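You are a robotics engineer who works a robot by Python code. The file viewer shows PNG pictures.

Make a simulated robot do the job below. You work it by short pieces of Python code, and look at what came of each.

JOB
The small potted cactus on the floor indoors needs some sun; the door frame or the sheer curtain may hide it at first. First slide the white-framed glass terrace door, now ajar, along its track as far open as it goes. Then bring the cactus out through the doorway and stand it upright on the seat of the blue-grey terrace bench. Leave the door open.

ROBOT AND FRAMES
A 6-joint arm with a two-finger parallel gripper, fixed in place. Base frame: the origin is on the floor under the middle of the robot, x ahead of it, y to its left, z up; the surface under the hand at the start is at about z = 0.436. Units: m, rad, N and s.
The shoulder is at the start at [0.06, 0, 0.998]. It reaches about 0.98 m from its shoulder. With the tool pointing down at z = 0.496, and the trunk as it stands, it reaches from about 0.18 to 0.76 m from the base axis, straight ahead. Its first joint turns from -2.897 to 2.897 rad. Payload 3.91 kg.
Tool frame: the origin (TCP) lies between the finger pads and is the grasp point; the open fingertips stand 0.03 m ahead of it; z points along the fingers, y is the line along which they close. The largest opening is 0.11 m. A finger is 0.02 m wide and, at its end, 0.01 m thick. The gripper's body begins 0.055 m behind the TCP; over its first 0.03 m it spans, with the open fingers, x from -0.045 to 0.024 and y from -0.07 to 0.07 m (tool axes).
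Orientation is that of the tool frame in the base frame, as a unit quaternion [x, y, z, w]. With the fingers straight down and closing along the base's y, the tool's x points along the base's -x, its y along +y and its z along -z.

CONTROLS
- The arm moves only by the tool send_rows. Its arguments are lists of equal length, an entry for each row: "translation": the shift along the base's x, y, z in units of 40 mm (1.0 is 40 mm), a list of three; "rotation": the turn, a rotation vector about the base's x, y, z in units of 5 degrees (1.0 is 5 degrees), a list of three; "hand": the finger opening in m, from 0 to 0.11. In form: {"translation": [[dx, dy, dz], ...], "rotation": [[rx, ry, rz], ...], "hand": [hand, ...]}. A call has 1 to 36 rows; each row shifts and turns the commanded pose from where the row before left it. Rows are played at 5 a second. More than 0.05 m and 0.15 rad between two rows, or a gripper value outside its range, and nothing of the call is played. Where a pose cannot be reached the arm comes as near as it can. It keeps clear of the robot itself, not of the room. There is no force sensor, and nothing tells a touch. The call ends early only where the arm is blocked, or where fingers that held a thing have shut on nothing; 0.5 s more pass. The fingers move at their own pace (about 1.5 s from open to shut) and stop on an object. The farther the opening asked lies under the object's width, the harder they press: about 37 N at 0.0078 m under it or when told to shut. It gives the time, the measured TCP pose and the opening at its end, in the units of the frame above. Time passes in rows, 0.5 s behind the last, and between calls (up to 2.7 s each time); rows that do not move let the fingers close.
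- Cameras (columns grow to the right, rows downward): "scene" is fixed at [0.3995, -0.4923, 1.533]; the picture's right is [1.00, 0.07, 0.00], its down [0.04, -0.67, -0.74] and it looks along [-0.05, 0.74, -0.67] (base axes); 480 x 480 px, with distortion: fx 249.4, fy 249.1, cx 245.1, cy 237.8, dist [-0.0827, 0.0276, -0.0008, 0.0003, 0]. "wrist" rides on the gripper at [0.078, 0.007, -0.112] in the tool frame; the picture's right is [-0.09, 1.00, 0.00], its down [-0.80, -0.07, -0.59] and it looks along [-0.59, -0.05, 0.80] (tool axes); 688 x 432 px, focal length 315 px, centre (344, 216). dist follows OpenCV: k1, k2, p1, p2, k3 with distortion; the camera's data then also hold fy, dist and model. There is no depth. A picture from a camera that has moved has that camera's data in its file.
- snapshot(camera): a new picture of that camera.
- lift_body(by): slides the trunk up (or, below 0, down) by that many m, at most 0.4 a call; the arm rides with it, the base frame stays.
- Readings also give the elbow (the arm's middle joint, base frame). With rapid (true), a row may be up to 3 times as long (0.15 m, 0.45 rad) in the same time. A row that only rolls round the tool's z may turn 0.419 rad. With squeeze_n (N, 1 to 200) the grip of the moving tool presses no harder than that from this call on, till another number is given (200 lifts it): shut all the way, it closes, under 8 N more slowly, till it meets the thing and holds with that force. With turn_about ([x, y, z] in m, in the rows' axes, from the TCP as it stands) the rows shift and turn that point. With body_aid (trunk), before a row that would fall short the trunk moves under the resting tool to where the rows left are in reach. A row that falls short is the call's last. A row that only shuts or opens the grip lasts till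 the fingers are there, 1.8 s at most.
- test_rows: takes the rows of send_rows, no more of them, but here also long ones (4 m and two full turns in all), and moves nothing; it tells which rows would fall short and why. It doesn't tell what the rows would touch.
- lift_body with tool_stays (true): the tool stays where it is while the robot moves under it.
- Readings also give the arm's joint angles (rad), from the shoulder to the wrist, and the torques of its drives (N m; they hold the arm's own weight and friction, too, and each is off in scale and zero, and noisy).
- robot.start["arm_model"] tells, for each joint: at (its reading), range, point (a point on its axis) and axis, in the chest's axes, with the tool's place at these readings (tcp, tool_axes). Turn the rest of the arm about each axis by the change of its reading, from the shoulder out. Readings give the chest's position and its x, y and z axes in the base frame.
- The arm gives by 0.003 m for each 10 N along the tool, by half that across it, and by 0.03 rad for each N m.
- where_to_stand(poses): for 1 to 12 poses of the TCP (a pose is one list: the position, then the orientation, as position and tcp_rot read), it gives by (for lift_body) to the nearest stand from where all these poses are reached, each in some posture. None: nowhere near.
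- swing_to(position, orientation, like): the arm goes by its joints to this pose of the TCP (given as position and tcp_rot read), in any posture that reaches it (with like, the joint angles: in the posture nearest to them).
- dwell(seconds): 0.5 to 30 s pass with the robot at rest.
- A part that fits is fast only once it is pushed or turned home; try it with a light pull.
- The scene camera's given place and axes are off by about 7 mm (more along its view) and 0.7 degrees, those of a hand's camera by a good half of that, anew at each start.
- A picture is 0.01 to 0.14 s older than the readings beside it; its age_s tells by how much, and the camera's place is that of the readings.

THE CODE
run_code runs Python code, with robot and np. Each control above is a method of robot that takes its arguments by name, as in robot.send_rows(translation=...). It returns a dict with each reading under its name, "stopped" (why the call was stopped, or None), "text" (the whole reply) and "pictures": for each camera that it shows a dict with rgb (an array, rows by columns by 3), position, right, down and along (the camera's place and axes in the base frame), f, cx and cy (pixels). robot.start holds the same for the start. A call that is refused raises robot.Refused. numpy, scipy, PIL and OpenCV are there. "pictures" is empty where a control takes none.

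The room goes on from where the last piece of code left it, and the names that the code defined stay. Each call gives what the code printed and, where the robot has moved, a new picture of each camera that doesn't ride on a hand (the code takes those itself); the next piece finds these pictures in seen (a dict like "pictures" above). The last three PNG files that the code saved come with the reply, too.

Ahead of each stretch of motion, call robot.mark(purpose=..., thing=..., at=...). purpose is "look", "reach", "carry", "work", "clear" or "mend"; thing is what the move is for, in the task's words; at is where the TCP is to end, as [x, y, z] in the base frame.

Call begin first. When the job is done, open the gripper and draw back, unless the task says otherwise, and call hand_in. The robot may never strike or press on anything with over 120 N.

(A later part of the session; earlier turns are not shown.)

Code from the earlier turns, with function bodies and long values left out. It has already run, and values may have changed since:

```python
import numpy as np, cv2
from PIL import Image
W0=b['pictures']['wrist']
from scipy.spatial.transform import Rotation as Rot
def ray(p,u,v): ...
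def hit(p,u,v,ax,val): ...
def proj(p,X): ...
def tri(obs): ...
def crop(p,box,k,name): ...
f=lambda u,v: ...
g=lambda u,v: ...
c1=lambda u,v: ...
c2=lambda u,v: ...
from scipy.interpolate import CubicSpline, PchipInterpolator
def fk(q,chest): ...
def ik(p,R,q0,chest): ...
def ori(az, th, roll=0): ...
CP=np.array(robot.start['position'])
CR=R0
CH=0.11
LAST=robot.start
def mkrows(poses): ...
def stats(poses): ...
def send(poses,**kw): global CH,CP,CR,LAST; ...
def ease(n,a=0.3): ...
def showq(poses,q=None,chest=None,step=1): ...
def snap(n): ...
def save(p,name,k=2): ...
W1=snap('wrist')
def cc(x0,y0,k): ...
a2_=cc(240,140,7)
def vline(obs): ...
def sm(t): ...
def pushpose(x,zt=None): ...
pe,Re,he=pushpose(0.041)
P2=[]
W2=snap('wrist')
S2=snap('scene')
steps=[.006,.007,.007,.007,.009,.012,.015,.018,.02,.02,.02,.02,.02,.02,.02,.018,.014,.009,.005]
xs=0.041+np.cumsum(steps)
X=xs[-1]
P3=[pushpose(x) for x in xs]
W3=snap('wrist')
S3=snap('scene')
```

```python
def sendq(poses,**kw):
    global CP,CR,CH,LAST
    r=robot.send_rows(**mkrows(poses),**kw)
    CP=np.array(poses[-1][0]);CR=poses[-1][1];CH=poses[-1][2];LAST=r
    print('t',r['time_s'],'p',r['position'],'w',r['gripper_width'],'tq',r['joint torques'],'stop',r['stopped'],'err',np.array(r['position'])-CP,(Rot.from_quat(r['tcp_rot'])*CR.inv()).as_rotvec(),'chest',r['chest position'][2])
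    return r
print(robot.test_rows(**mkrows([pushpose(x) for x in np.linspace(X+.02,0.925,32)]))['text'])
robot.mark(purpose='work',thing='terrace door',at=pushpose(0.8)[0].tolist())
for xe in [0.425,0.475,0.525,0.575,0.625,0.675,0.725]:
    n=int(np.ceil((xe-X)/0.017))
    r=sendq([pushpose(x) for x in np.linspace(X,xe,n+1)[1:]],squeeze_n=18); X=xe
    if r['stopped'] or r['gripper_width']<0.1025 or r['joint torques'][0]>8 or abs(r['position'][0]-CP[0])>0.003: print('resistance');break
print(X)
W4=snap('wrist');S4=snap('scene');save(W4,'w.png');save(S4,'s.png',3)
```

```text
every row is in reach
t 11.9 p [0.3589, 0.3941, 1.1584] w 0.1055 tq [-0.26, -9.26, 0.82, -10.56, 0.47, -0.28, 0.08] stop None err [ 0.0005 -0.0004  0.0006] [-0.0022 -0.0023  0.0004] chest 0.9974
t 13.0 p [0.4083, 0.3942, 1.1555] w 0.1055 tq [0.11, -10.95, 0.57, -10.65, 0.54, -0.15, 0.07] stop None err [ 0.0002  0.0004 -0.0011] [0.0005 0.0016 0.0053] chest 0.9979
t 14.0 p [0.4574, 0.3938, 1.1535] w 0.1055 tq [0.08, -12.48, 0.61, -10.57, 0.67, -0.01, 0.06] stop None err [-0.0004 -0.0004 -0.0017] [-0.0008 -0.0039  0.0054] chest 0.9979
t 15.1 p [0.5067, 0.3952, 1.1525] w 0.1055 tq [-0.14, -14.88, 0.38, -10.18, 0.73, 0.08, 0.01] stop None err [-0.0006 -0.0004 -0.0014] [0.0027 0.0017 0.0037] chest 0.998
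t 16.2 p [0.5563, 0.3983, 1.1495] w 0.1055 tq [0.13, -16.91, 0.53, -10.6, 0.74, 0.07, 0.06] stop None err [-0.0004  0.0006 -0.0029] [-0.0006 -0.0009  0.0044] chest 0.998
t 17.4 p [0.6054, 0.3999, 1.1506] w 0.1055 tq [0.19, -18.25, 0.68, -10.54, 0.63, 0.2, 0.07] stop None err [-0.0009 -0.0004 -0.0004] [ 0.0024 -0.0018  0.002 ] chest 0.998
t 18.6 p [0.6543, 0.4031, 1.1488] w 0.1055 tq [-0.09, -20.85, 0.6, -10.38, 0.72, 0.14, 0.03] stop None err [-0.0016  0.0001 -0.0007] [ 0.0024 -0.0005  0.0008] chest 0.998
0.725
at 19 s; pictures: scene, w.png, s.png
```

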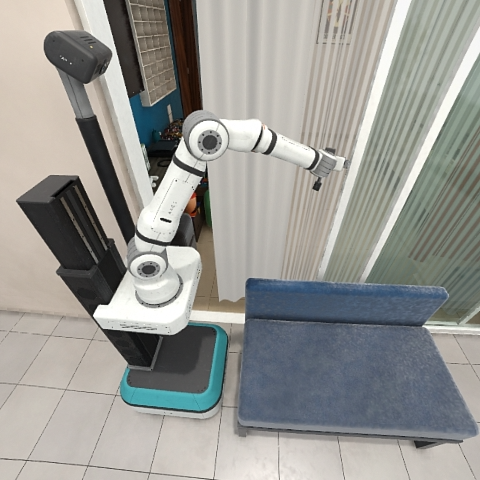

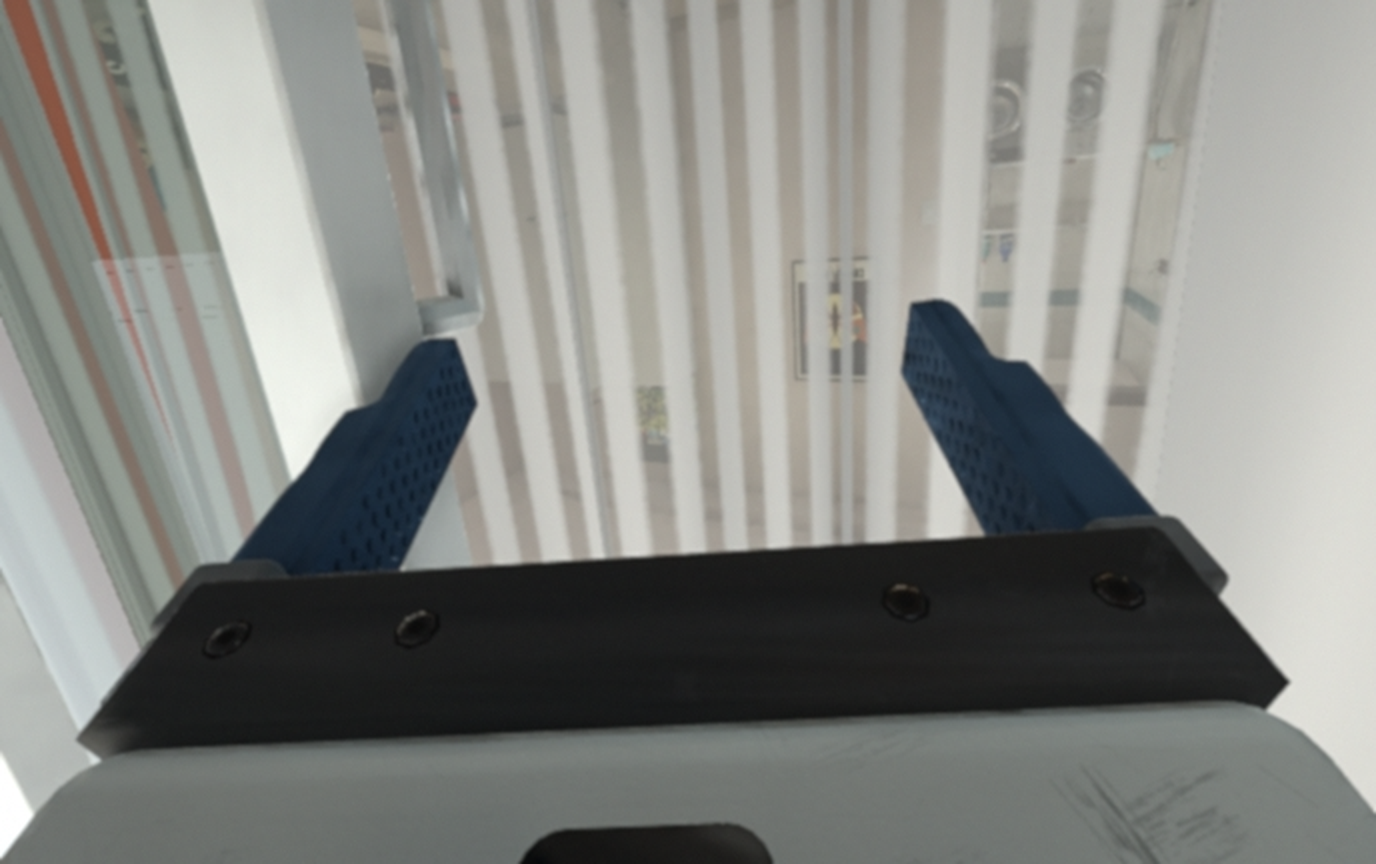

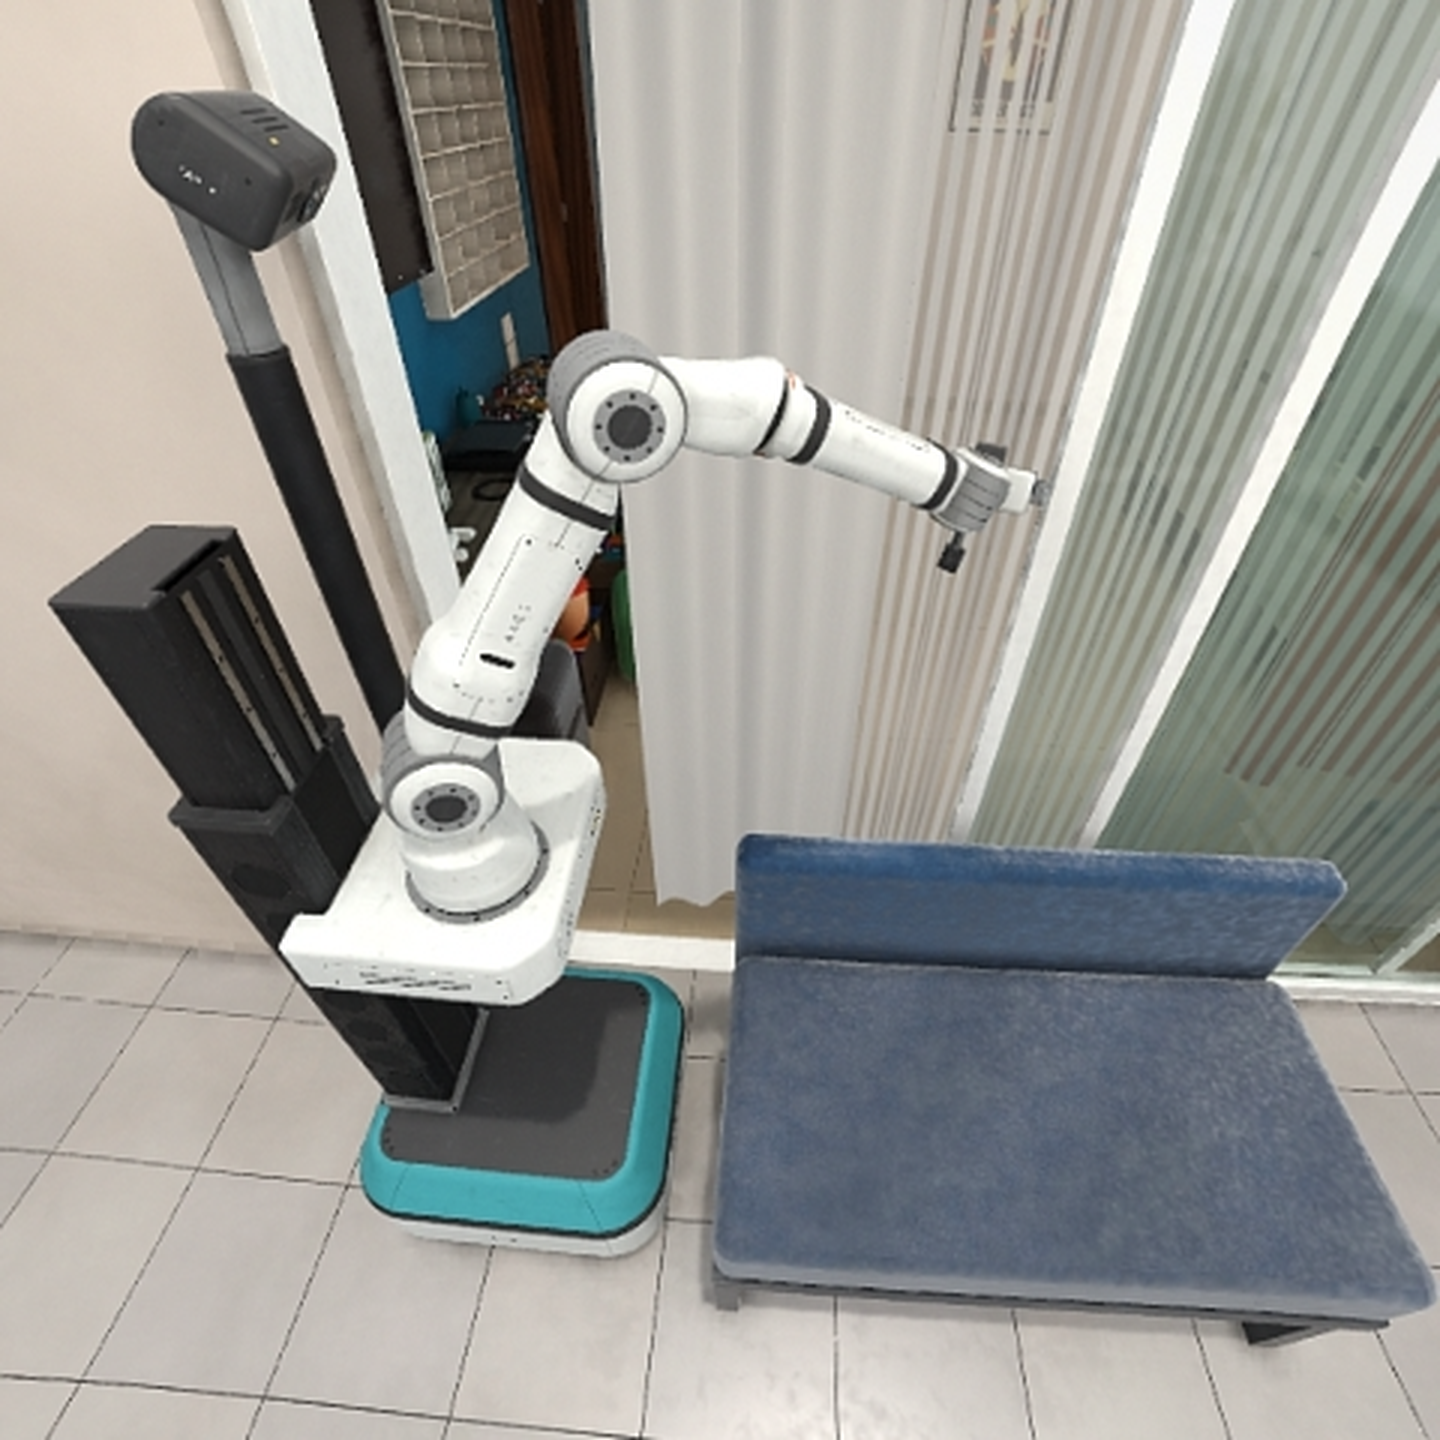

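```python
robot.mark(purpose='work',thing='terrace door',at=pushpose(0.9)[0].tolist())
for xe in [0.758,0.791,0.824,0.857,0.89]:
    r=sendq([pushpose(x) for x in np.linspace(X,xe,3)[1:]]); X=xe
    if r['stopped'] or r['gripper_width']<0.1035 or r['joint torques'][0]>6 or abs(r['position'][0]-CP[0])>0.004: print('resistance');break
print(X,r['text'])
W5=snap('wrist');S5=snap('scene');save(W5,'w.png');save(S5,'s.png',3)
```

```text
t 19.5 p [0.6893, 0.4069, 1.1475] w 0.1055 tq [0.83, -21.38, 0.25, -10.88, 0.75, 0.33, 0.02] stop None err [ 0.0006  0.0021 -0.001 ] [ 0.0004  0.0024 -0.0002] chest 0.998
t 20.5 p [0.7216, 0.4069, 1.1471] w 0.1055 tq [-0.08, -23.26, 0.49, -10.59, 0.84, 0.15, 0.07] stop None err [-0.      0.0006 -0.0004] [-0.0038  0.0031 -0.0013] chest 0.998
t 21.6 p [0.7545, 0.4078, 1.1458] w 0.1055 tq [-0.33, -24.38, 0.46, -10.44, 0.72, 0.12, -0.02] stop None err [-0.0001  0.0001 -0.0007] [-0.0017 -0.0011 -0.0011] chest 0.998
t 22.4 p [0.7874, 0.4088, 1.144] w 0.1055 tq [0.13, -25.26, 0.49, -11.34, 0.78, 0.2, 0.04] stop None err [-0.0001  0.0001 -0.0015] [-0.001 -0.     0.007] chest 0.998
t 23.2 p [0.8156, 0.4099, 1.1463] w 0.1041 tq [5.22, -26.67, 0.53, -12.66, 1.43, -2.11, -0.01] stop None err [-0.0049  0.0005  0.0018] [-0.002   0.0033 -0.0001] chest 0.9982
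resistance
0.89 time_s: 23.2
position: [0.8156, 0.4099, 1.1463]
tcp_rot: [-0.386, 0.654, 0.332, 0.56]
gripper_width: 0.1041
joint angles: [-0.339, 0.873, 0.0, 0.941, 1.613, 0.721, -1.758]
joint torques: [5.22, -26.67, 0.53, -12.66, 1.43, -2.11, -0.01]
elbow: [0.3736, 0.1096, 1.2273]
joints allow a turn about the tool's z of: [4.712, -1.222]
trunk travel left (down, up): [-0.423, 0.187]
chest position: [-0.0019, -0.0003, 0.9982]
chest axes: [[1.0, 0.0, 0.0019], [0.0, 1.0, -0.0001], [-0.0019, 0.0001, 1.0]]
at 23 s; pictures: scene, w.png, s.png
```

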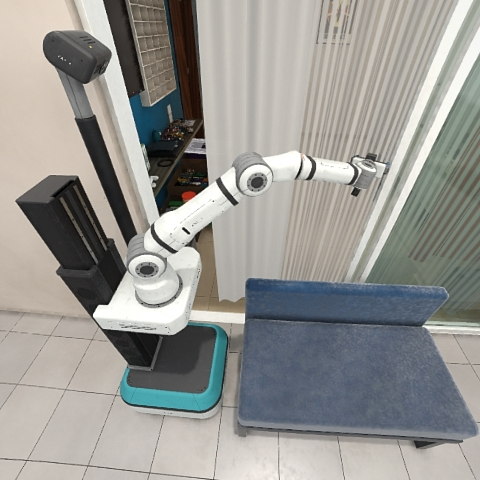

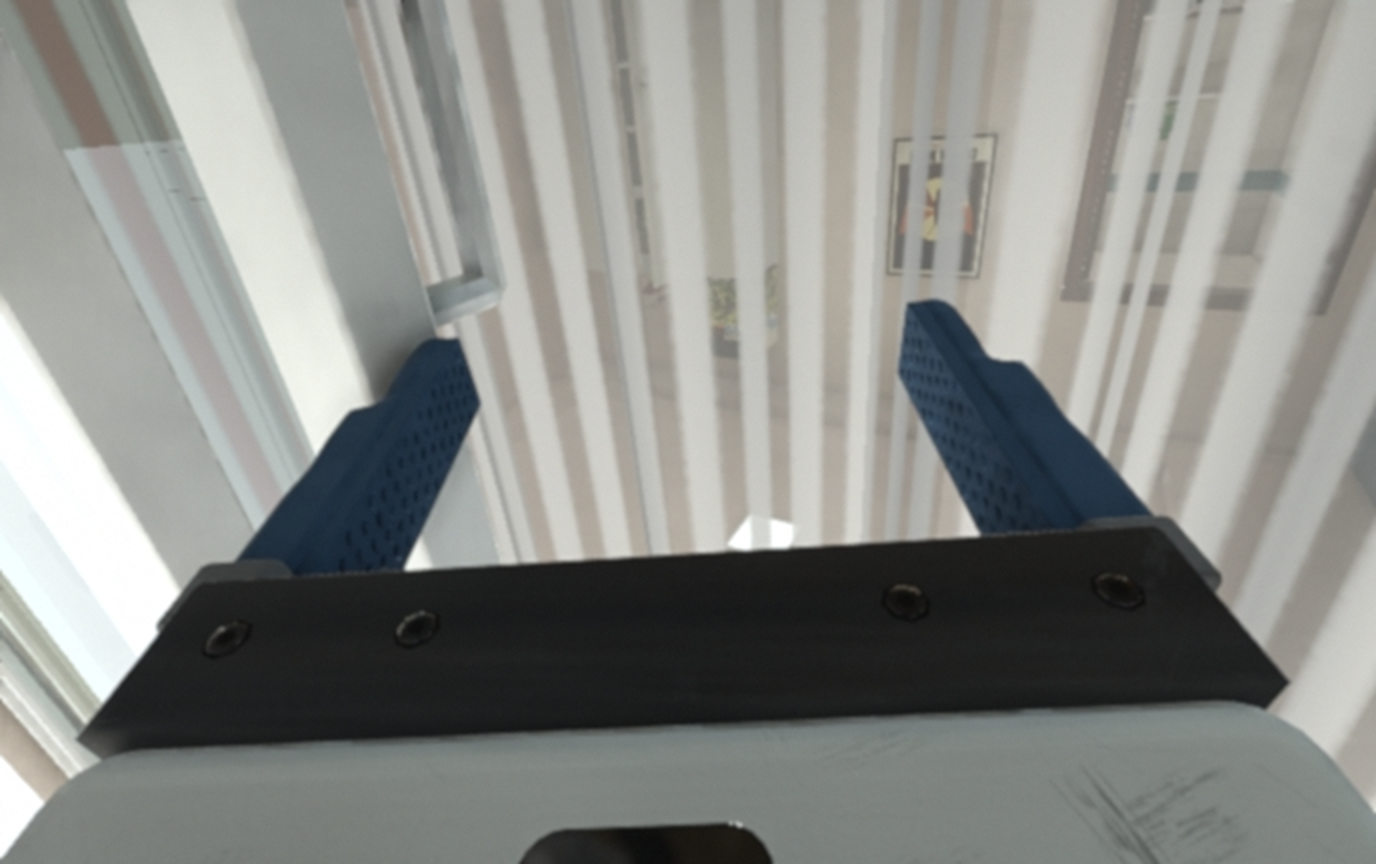

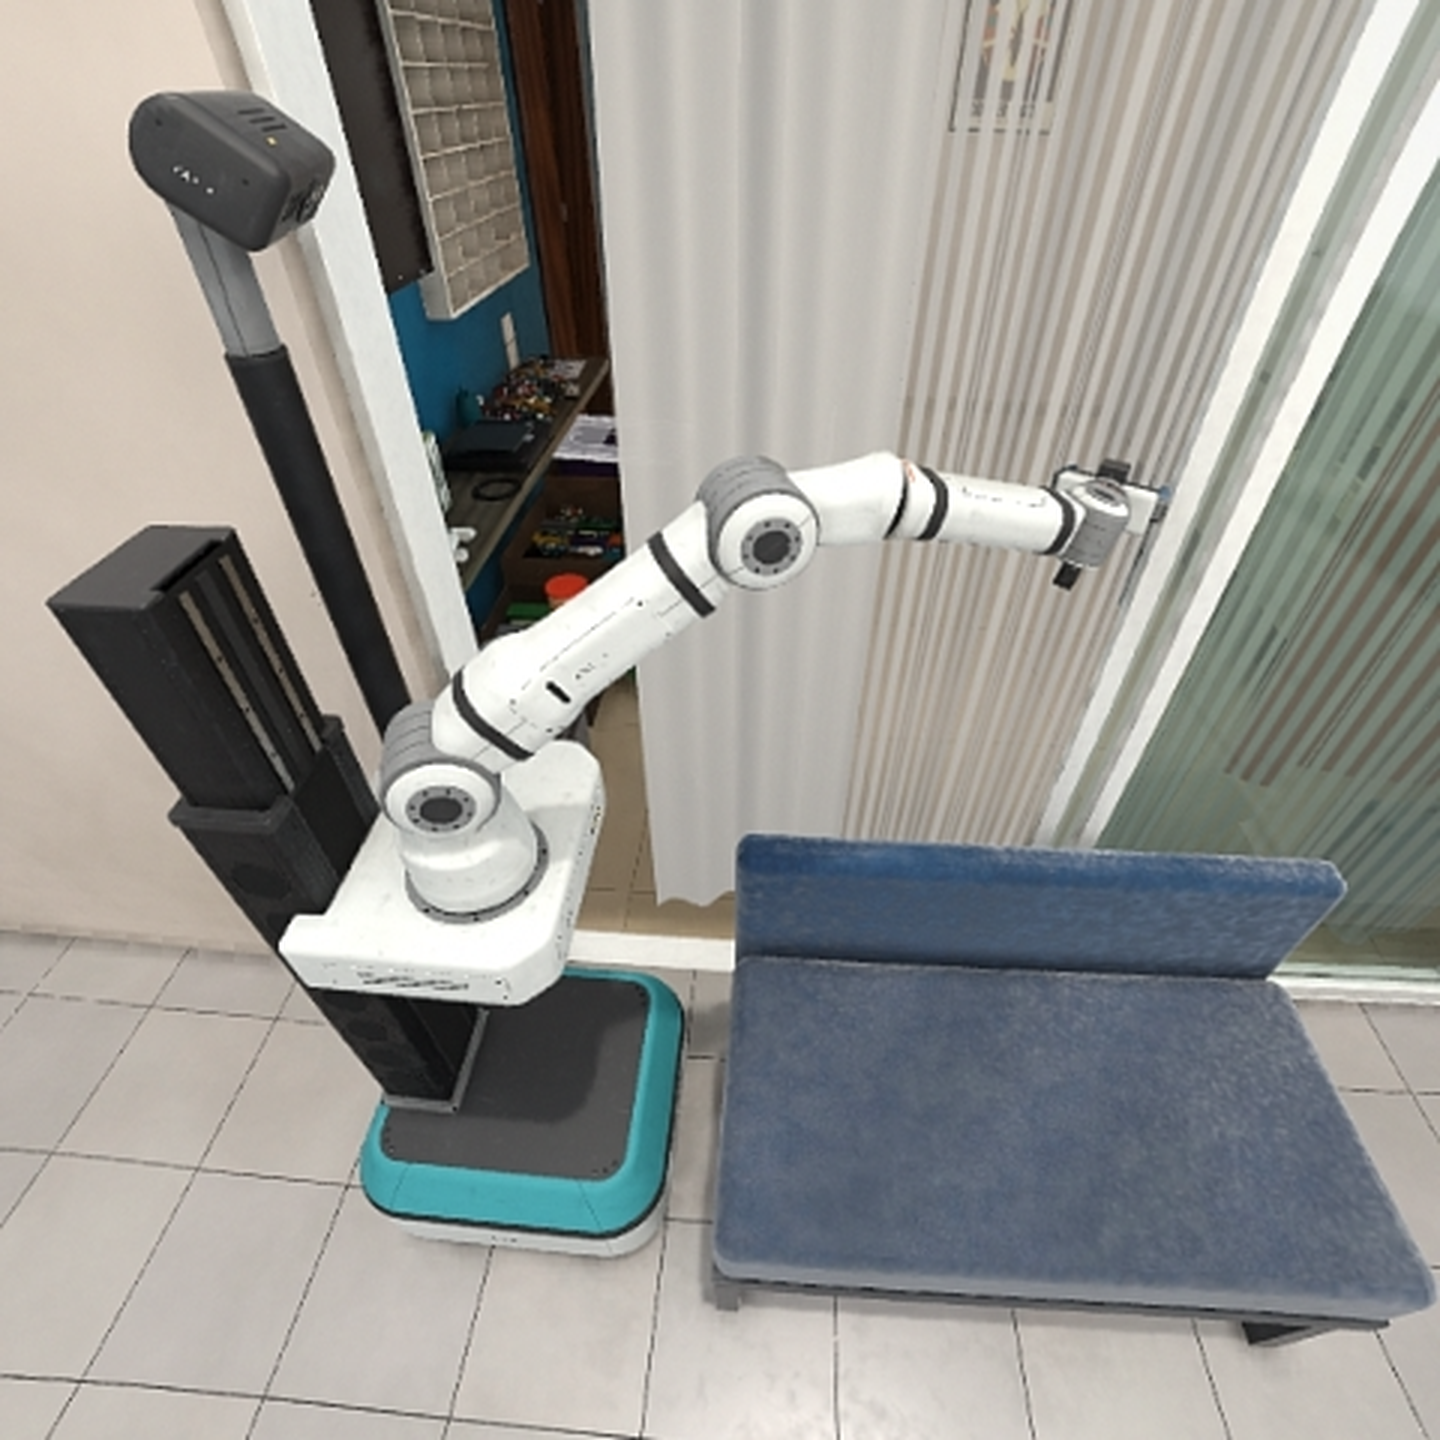

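```python
r=sendq([pushpose(0.894),pushpose(0.898)]); X=0.898
print(r['text'])
W6=snap('wrist');S6=snap('scene');save(W6,'w.png')
d=np.hstack([S5['rgb'][0:200,360:480],S6['rgb'][0:200,360:480]])
Image.fromarray(d).resize((1200,1000),Image.BICUBIC).save('s.png')
```

```text
t 24.0 p [0.815, 0.4095, 1.1445] w 0.1016 tq [11.05, -29.2, 0.59, -18.27, 2.82, -5.4, -0.39] stop None err [-0.0135  0.0001  0.0003] [-0.0013  0.007  -0.0031] chest 0.998
time_s: 24.0
position: [0.815, 0.4095, 1.1445]
tcp_rot: [-0.382, 0.653, 0.333, 0.562]
gripper_width: 0.1016
joint angles: [-0.337, 0.885, 0.0, 0.923, 1.614, 0.723, -1.752]
joint torques: [11.05, -29.2, 0.59, -18.27, 2.82, -5.4, -0.39]
elbow: [0.375, 0.1117, 1.2218]
joints allow a turn about the tool's z of: [4.712, -1.222]
trunk travel left (down, up): [-0.423, 0.187]
chest position: [-0.0022, 0.001, 0.998]
chest axes: [[1.0, 0.0, 0.0039], [0.0, 1.0, 0.0003], [-0.0039, -0.0003, 1.0]]
at 24 s; pictures: scene, w.png, s.png
```

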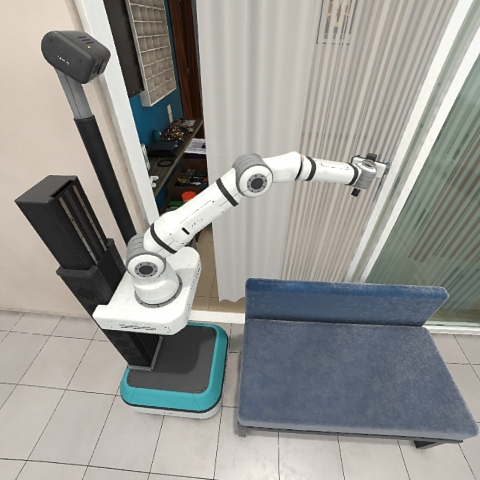

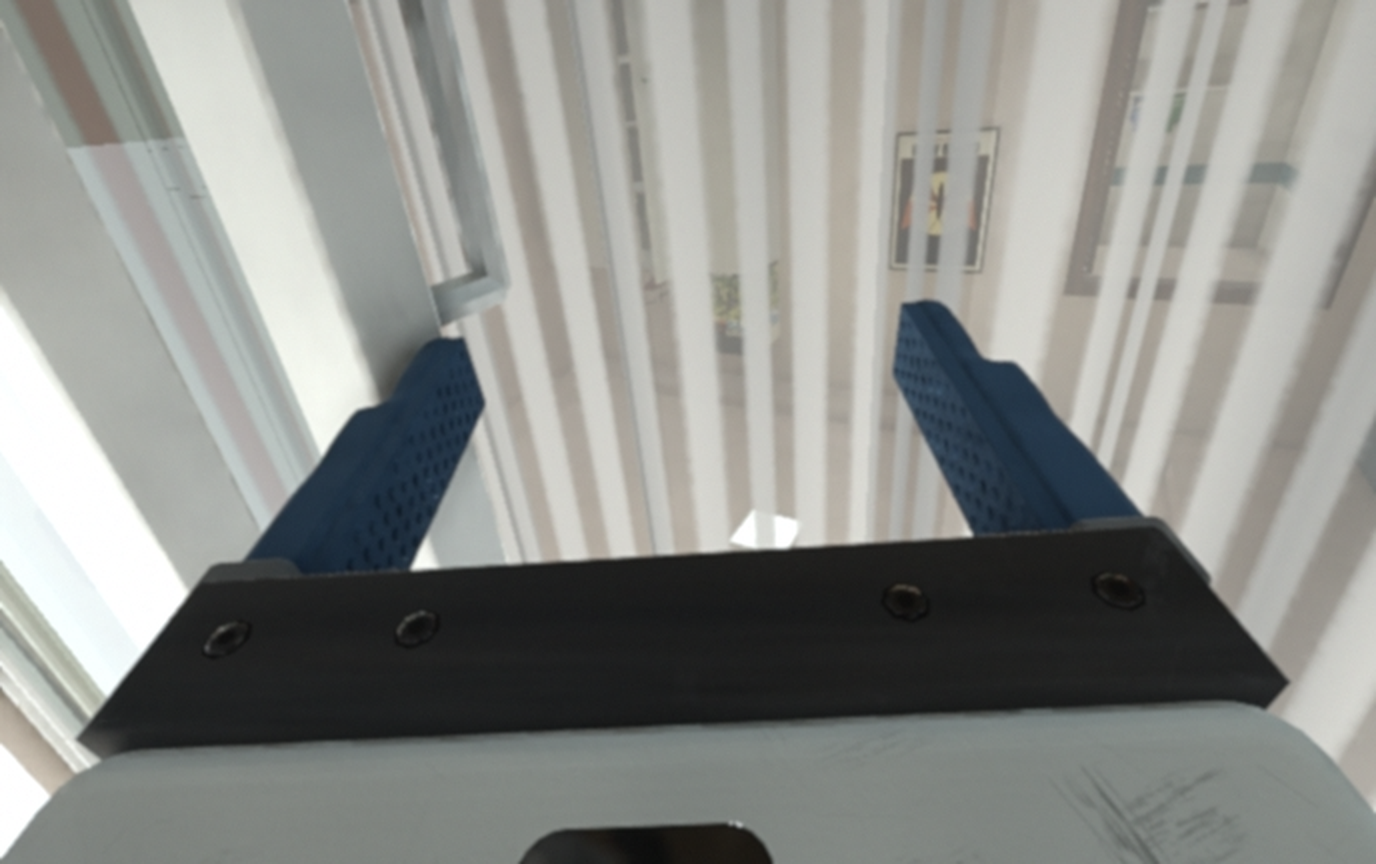

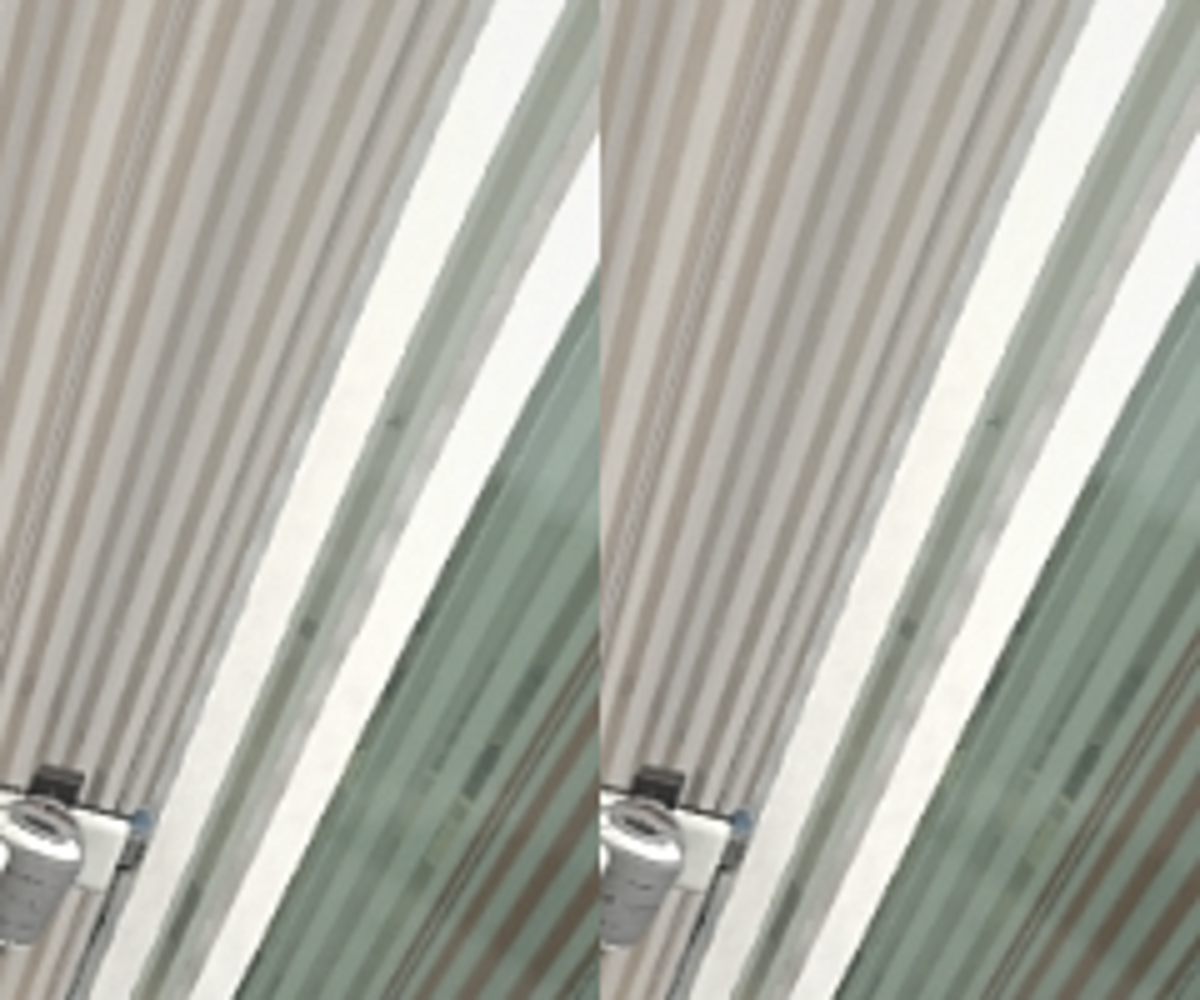

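```python
ims=[snap('scene')['rgb'].astype(float) for i in range(4)]
print([np.abs(ims[0]-x).mean() for x in ims])
m=np.mean(ims+[S5['rgb'],S4['rgb']],0)
def enh(a,k,name,lo=2,hi=98):
    a=a.astype(float); l,h=np.percentile(a,lo),np.percentile(a,hi)
    a=np.clip((a-l)/(h-l),0,1); g_=a.mean(2,keepdims=True); a=np.clip(g_+(a-g_)*1.5,0,1)
    im=Image.fromarray((a*255).astype(np.uint8)); im.resize((im.width*k,im.height*k),Image.BICUBIC).save(name)
enh(m[215:320,195:370],8,'c1.png',20,99)
enh(W0['rgb'][0:170,420:688],5,'c2.png')
enh(W1['rgb'][40:290,0:320],4,'c3.png',10,95)
```

```text
[np.float64(0.0), np.float64(0.7989641203703703), np.float64(0.799168113425926), np.float64(0.7991724537037037)]
at 24 s; pictures: c1.png, c2.png, c3.png
```

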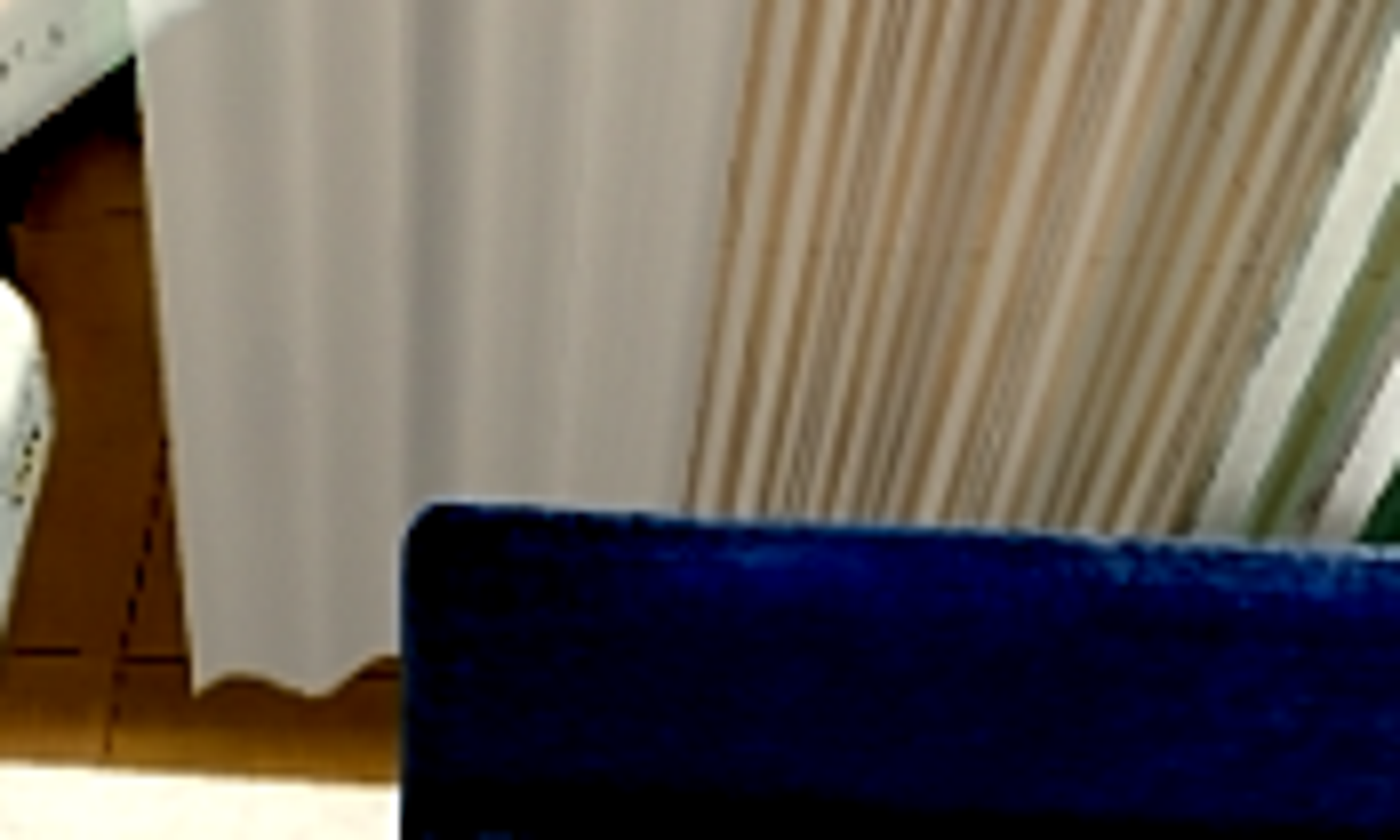

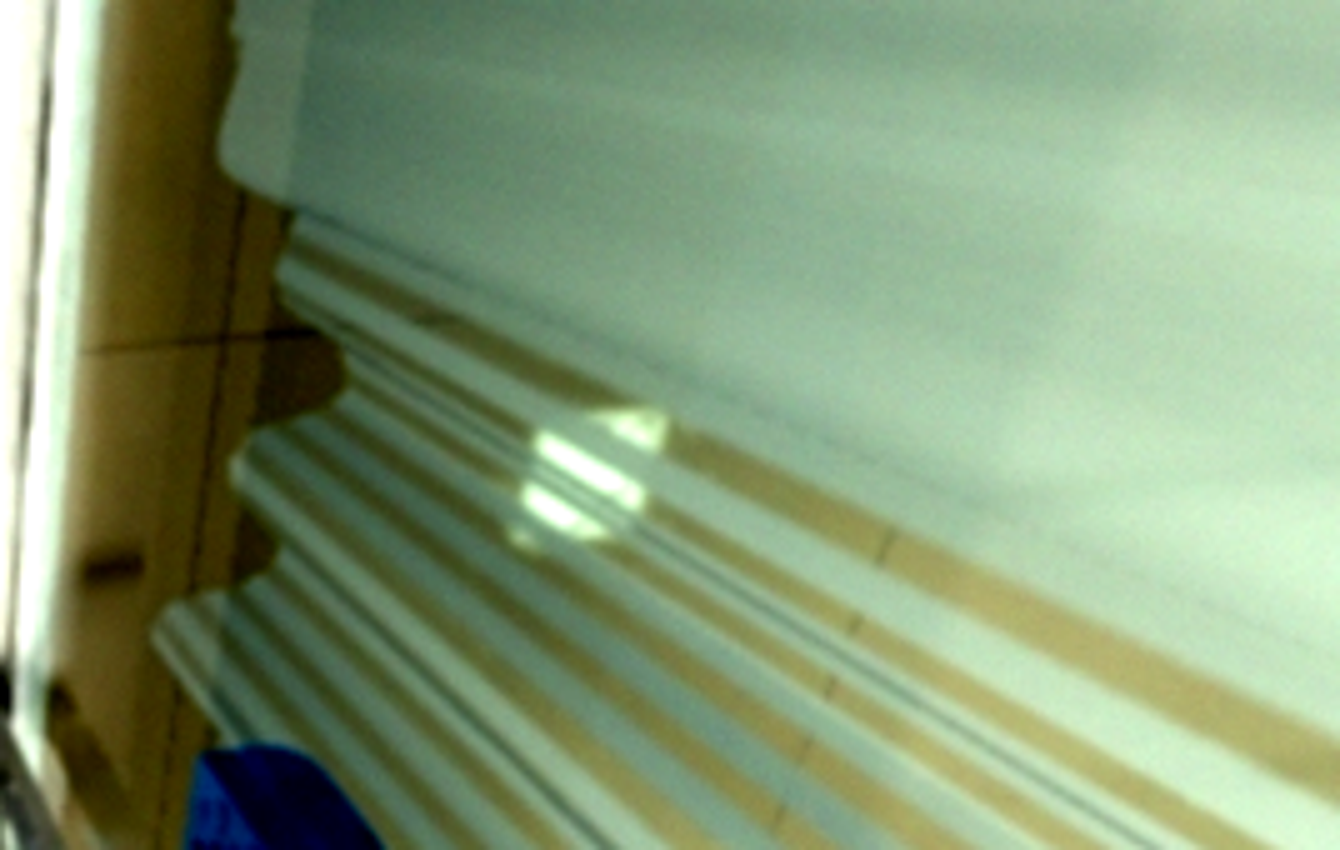

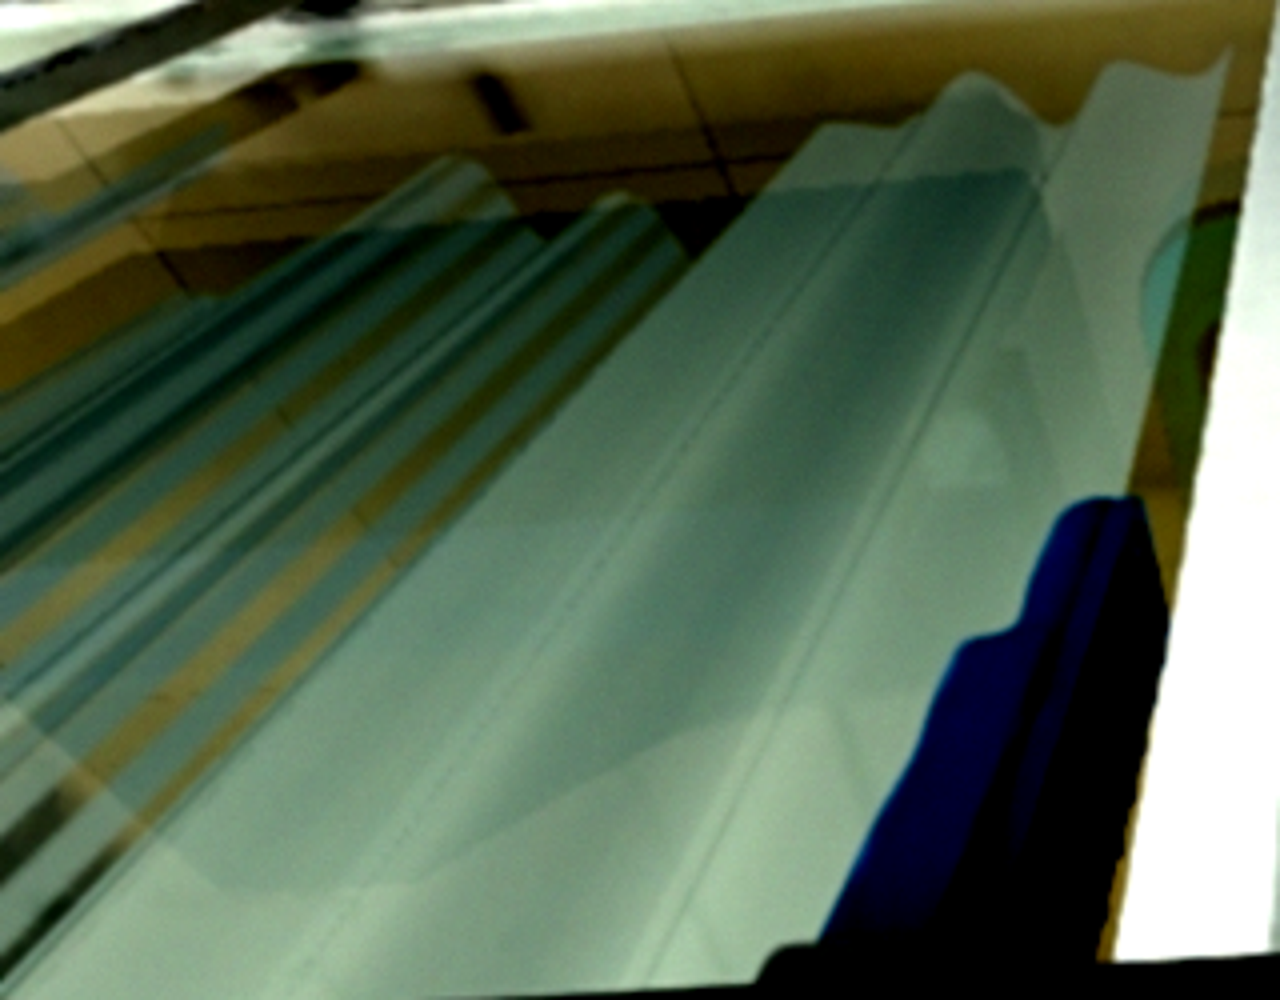

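```python
def path(wps,n,a=0.25,wr=0.25):
    # wps: rows of x,y,z,az,th,roll,h
    w=np.array(wps,float)
    d=[0]
    for i in range(1,len(w)):
        ang=(ori(*w[i,3:6])*ori(*w[i-1,3:6]).inv()).magnitude()
        d.append(d[-1]+np.hypot(np.linalg.norm(w[i,:3]-w[i-1,:3]),wr*ang))
    sp=PchipInterpolator(np.array(d)/d[-1],w)
    return [(v[:3],ori(*v[3:6]),float(np.clip(v[6],0,0.11))) for v in sp(ease(n,a))]
def handpts(h=0.11):
    P=[]
    for x in (-.01,.01):
        for sy in (-1,1):
            P+=[[x,sy*(h/2+.012),.03],[x,sy*(h/2+.017),0],[x,sy*(h/2+.017),-.055]]
    for x in (-.026,.026):
        for y in (-.072,-.035,0,.035,.072):
            for z in (-.055,-.11):P.append([x,y,z])
    for y in (-.035,.035):
        for z in (-.07,-.11):P.append([-.045,y,z])
    for x,z in ((.1,-.12),(.08,-.098),(.085,-.15),(.06,-.115)):
        for y in (-.012,.026):P.append([x,y,z])
    return np.array(P)
def boxd(P,lo,hi):
    d=np.maximum(np.array(lo)-P,P-np.array(hi)); return np.linalg.norm(np.maximum(d,0),axis=1)+np.minimum(d.max(1),0)
OB={'jamb':([-2,.335,0],[-.081,.425,3]),'wall':([-2,.29,0],[-.10,.45,3]),'curt':([.16,.47,.03],[2,.59,3]),'door':([.88,.385,0],[2,.414,3]),'fixed':([.945,.34,0],[2,.37,3]),
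    'back':([.36,.125,.3],[1.25,.23,.67]),'seat':([.355,-.3,0],[1.25,.23,.436]),'floor':([-3,-3,-1],[3,3,0]),'case':([-.6,.76,0],[-.12,1.2,.5]),'sill':([-1,.34,0],[2,.425,.02])}
def clear(poses,chest=None,q=None,verbose=False):
    q=np.array(LAST['joint angles']) if q is None else q
    chest=np.array(LAST['chest position']) if chest is None else np.array(chest)
    best={k:(9,) for k in OB}
    for i,(p,R,h) in enumerate(poses):
        q,e=ik(np.array(p),R,q,chest);o=fk(q,chest)[2]
        t=np.linspace(0,1,12)[:,None]
        parts={'hand':(p+R.apply(handpts(h)),0),'upper':(o[1]+t*(o[3]-o[1]),.06),'elbow':(o[3][None],.085),'fore':(o[4]+t*(o[5]-o[4]),.05),'wrist':(o[5]+t*(p+R.apply([0,0,-.12])-o[5]),.045)}
        for k,(lo,hi) in OB.items():
            for nm,(P,rad) in parts.items():
                d=boxd(P,lo,hi).min()-rad
                if d<best[k][0]:best[k]=(round(float(d),3),nm,i)
    print(best);return q
w0=[*CP,90-(12+17*sm((X-.45)/.47)),46+36*(X-.3)/.6,0,.106]
print(w0,(ori(*w0[3:6])*CR.inv()).magnitude())
P4=path([w0,[.76,.38,1.135,62,76,0,.106],[.5,.325,1.09,63,42,0,.106],[.22,.32,1.04,73,13,0,.106],[.075,.375,1.01,86,3,0,.106],[.04,.48,.99,90,-2,0,.106],[.04,.63,.97,90,-8,0,.106]],31,a=.2)
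print(stats(P4));showq(P4,step=3);clear(P4[2:]);print(robot.test_rows(**mkrows(P4))['text'])
```

```text
[np.float64(0.8284919790451613), np.float64(0.4094361501952186), np.float64(1.144237404203891), np.float64(61.10825585852845), 81.88, 0, 0.106] 0.0
(31, np.float64(0.0459674609444132), np.float64(0.08997489229916106))
0 [0.824 0.407 1.144] [-0.33  0.9   0.    0.89  1.59  0.73 -1.73] 0.0 el [0.38 0.11 1.22] wr [0.726 0.23  1.174]
3 [0.759 0.38  1.135] [-0.32  0.69  0.    1.26  1.61  0.73 -1.86] 0.0 el [0.33 0.09 1.28] wr [0.666 0.204 1.185]
6 [0.654 0.349 1.118] [-0.35  0.42  0.    1.63  1.4   0.65 -1.75] 0.0 el [0.24 0.07 1.35] wr [0.569 0.188 1.211]
9 [0.545 0.328 1.098] [-0.43  0.2   0.    1.87  0.98  0.58 -1.37] 0.0 el [0.17 0.05 1.38] wr [0.476 0.194 1.236]
12 [0.432 0.323 1.078] [-0.59  0.03  0.    2.06  0.53  0.59 -0.9 ] 0.0 el [0.1  0.03 1.4 ] wr [0.382 0.219 1.248]
15 [0.315 0.321 1.058] [-0.83 -0.1   0.    2.19  0.2   0.7  -0.5 ] 0.0 el [0.06 0.   1.4 ] wr [0.287 0.25  1.248]
18 [0.2   0.321 1.036] [-1.13 -0.16  0.    2.28  0.04  0.82 -0.19] 0.0 el [ 0.05 -0.02  1.4 ] wr [0.189 0.282 1.237]
21 [0.087 0.364 1.014] [-1.49 -0.03  0.    2.21 -0.    0.89  0.01] 0.0 el [0.06 0.03 1.4 ] wr [0.085 0.35  1.218]
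24 [0.04  0.472 0.991] [-1.61  0.29  0.    1.88  0.    1.01  0.04] 0.0 el [0.05 0.15 1.37] wr [0.04  0.478 1.196]
27 [0.04  0.583 0.975] [-1.6   0.6   0.    1.43  0.    1.22  0.03] 0.0 el [0.05 0.26 1.31] wr [0.04  0.605 1.179]
30 [0.04 0.63 0.97] [-1.6   0.74  0.    1.19  0.    1.35  0.03] 0.0 el [0.05 0.3  1.27] wr [0.04  0.659 1.173]
{'jamb': (0.051, 'elbow', 28), 'wall': (0.065, 'elbow', 28), 'curt': (0.021, 'hand', 0), 'door': (0.02, 'hand', 0), 'fixed': (0.087, 'hand', 0), 'back': (0.354, 'hand', 15), 'seat': (0.576, 'upper', 28), 'floor': (0.938, 'upper', 0), 'case': (0.466, 'hand', 28), 'sill': (0.937, 'hand', 24)}
every row is in reach
at 24 s; pictures: scene
```

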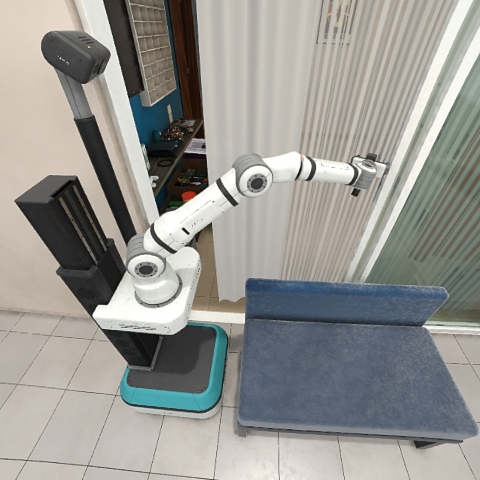

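```python
robot.mark(purpose='reach',thing='potted cactus',at=P4[-1][0].tolist())
send(P4,squeeze_n=200)
W7=snap('wrist');S7=snap('scene');save(W7,'w.png');save(S7,'s.png',3)
```

```text
time_s: 30.5
position: [0.0406, 0.631, 0.9691]
tcp_rot: [0.707, -0.704, 0.05, 0.048]
gripper_width: 0.1057
joint angles: [-1.602, 0.745, 0.0, 1.183, 0.002, 1.351, 0.028]
joint torques: [0.0, -24.86, 0.53, -9.27, -0.03, 0.06, 0.02]
elbow: [0.0504, 0.2986, 1.2653]
joints allow a turn about the tool's z of: [2.967, -2.967]
trunk travel left (down, up): [-0.423, 0.187]
chest position: [-0.0004, 0.0008, 0.9982]
chest axes: [[1.0, 0.0, 0.0], [0.0, 1.0, -0.0002], [0.0, 0.0002, 1.0]]
stopped None err [ 0.0006  0.001  -0.0009] [ 0.0009 -0.0025  0.0044]
at 31 s; pictures: scene, w.png, s.png
```

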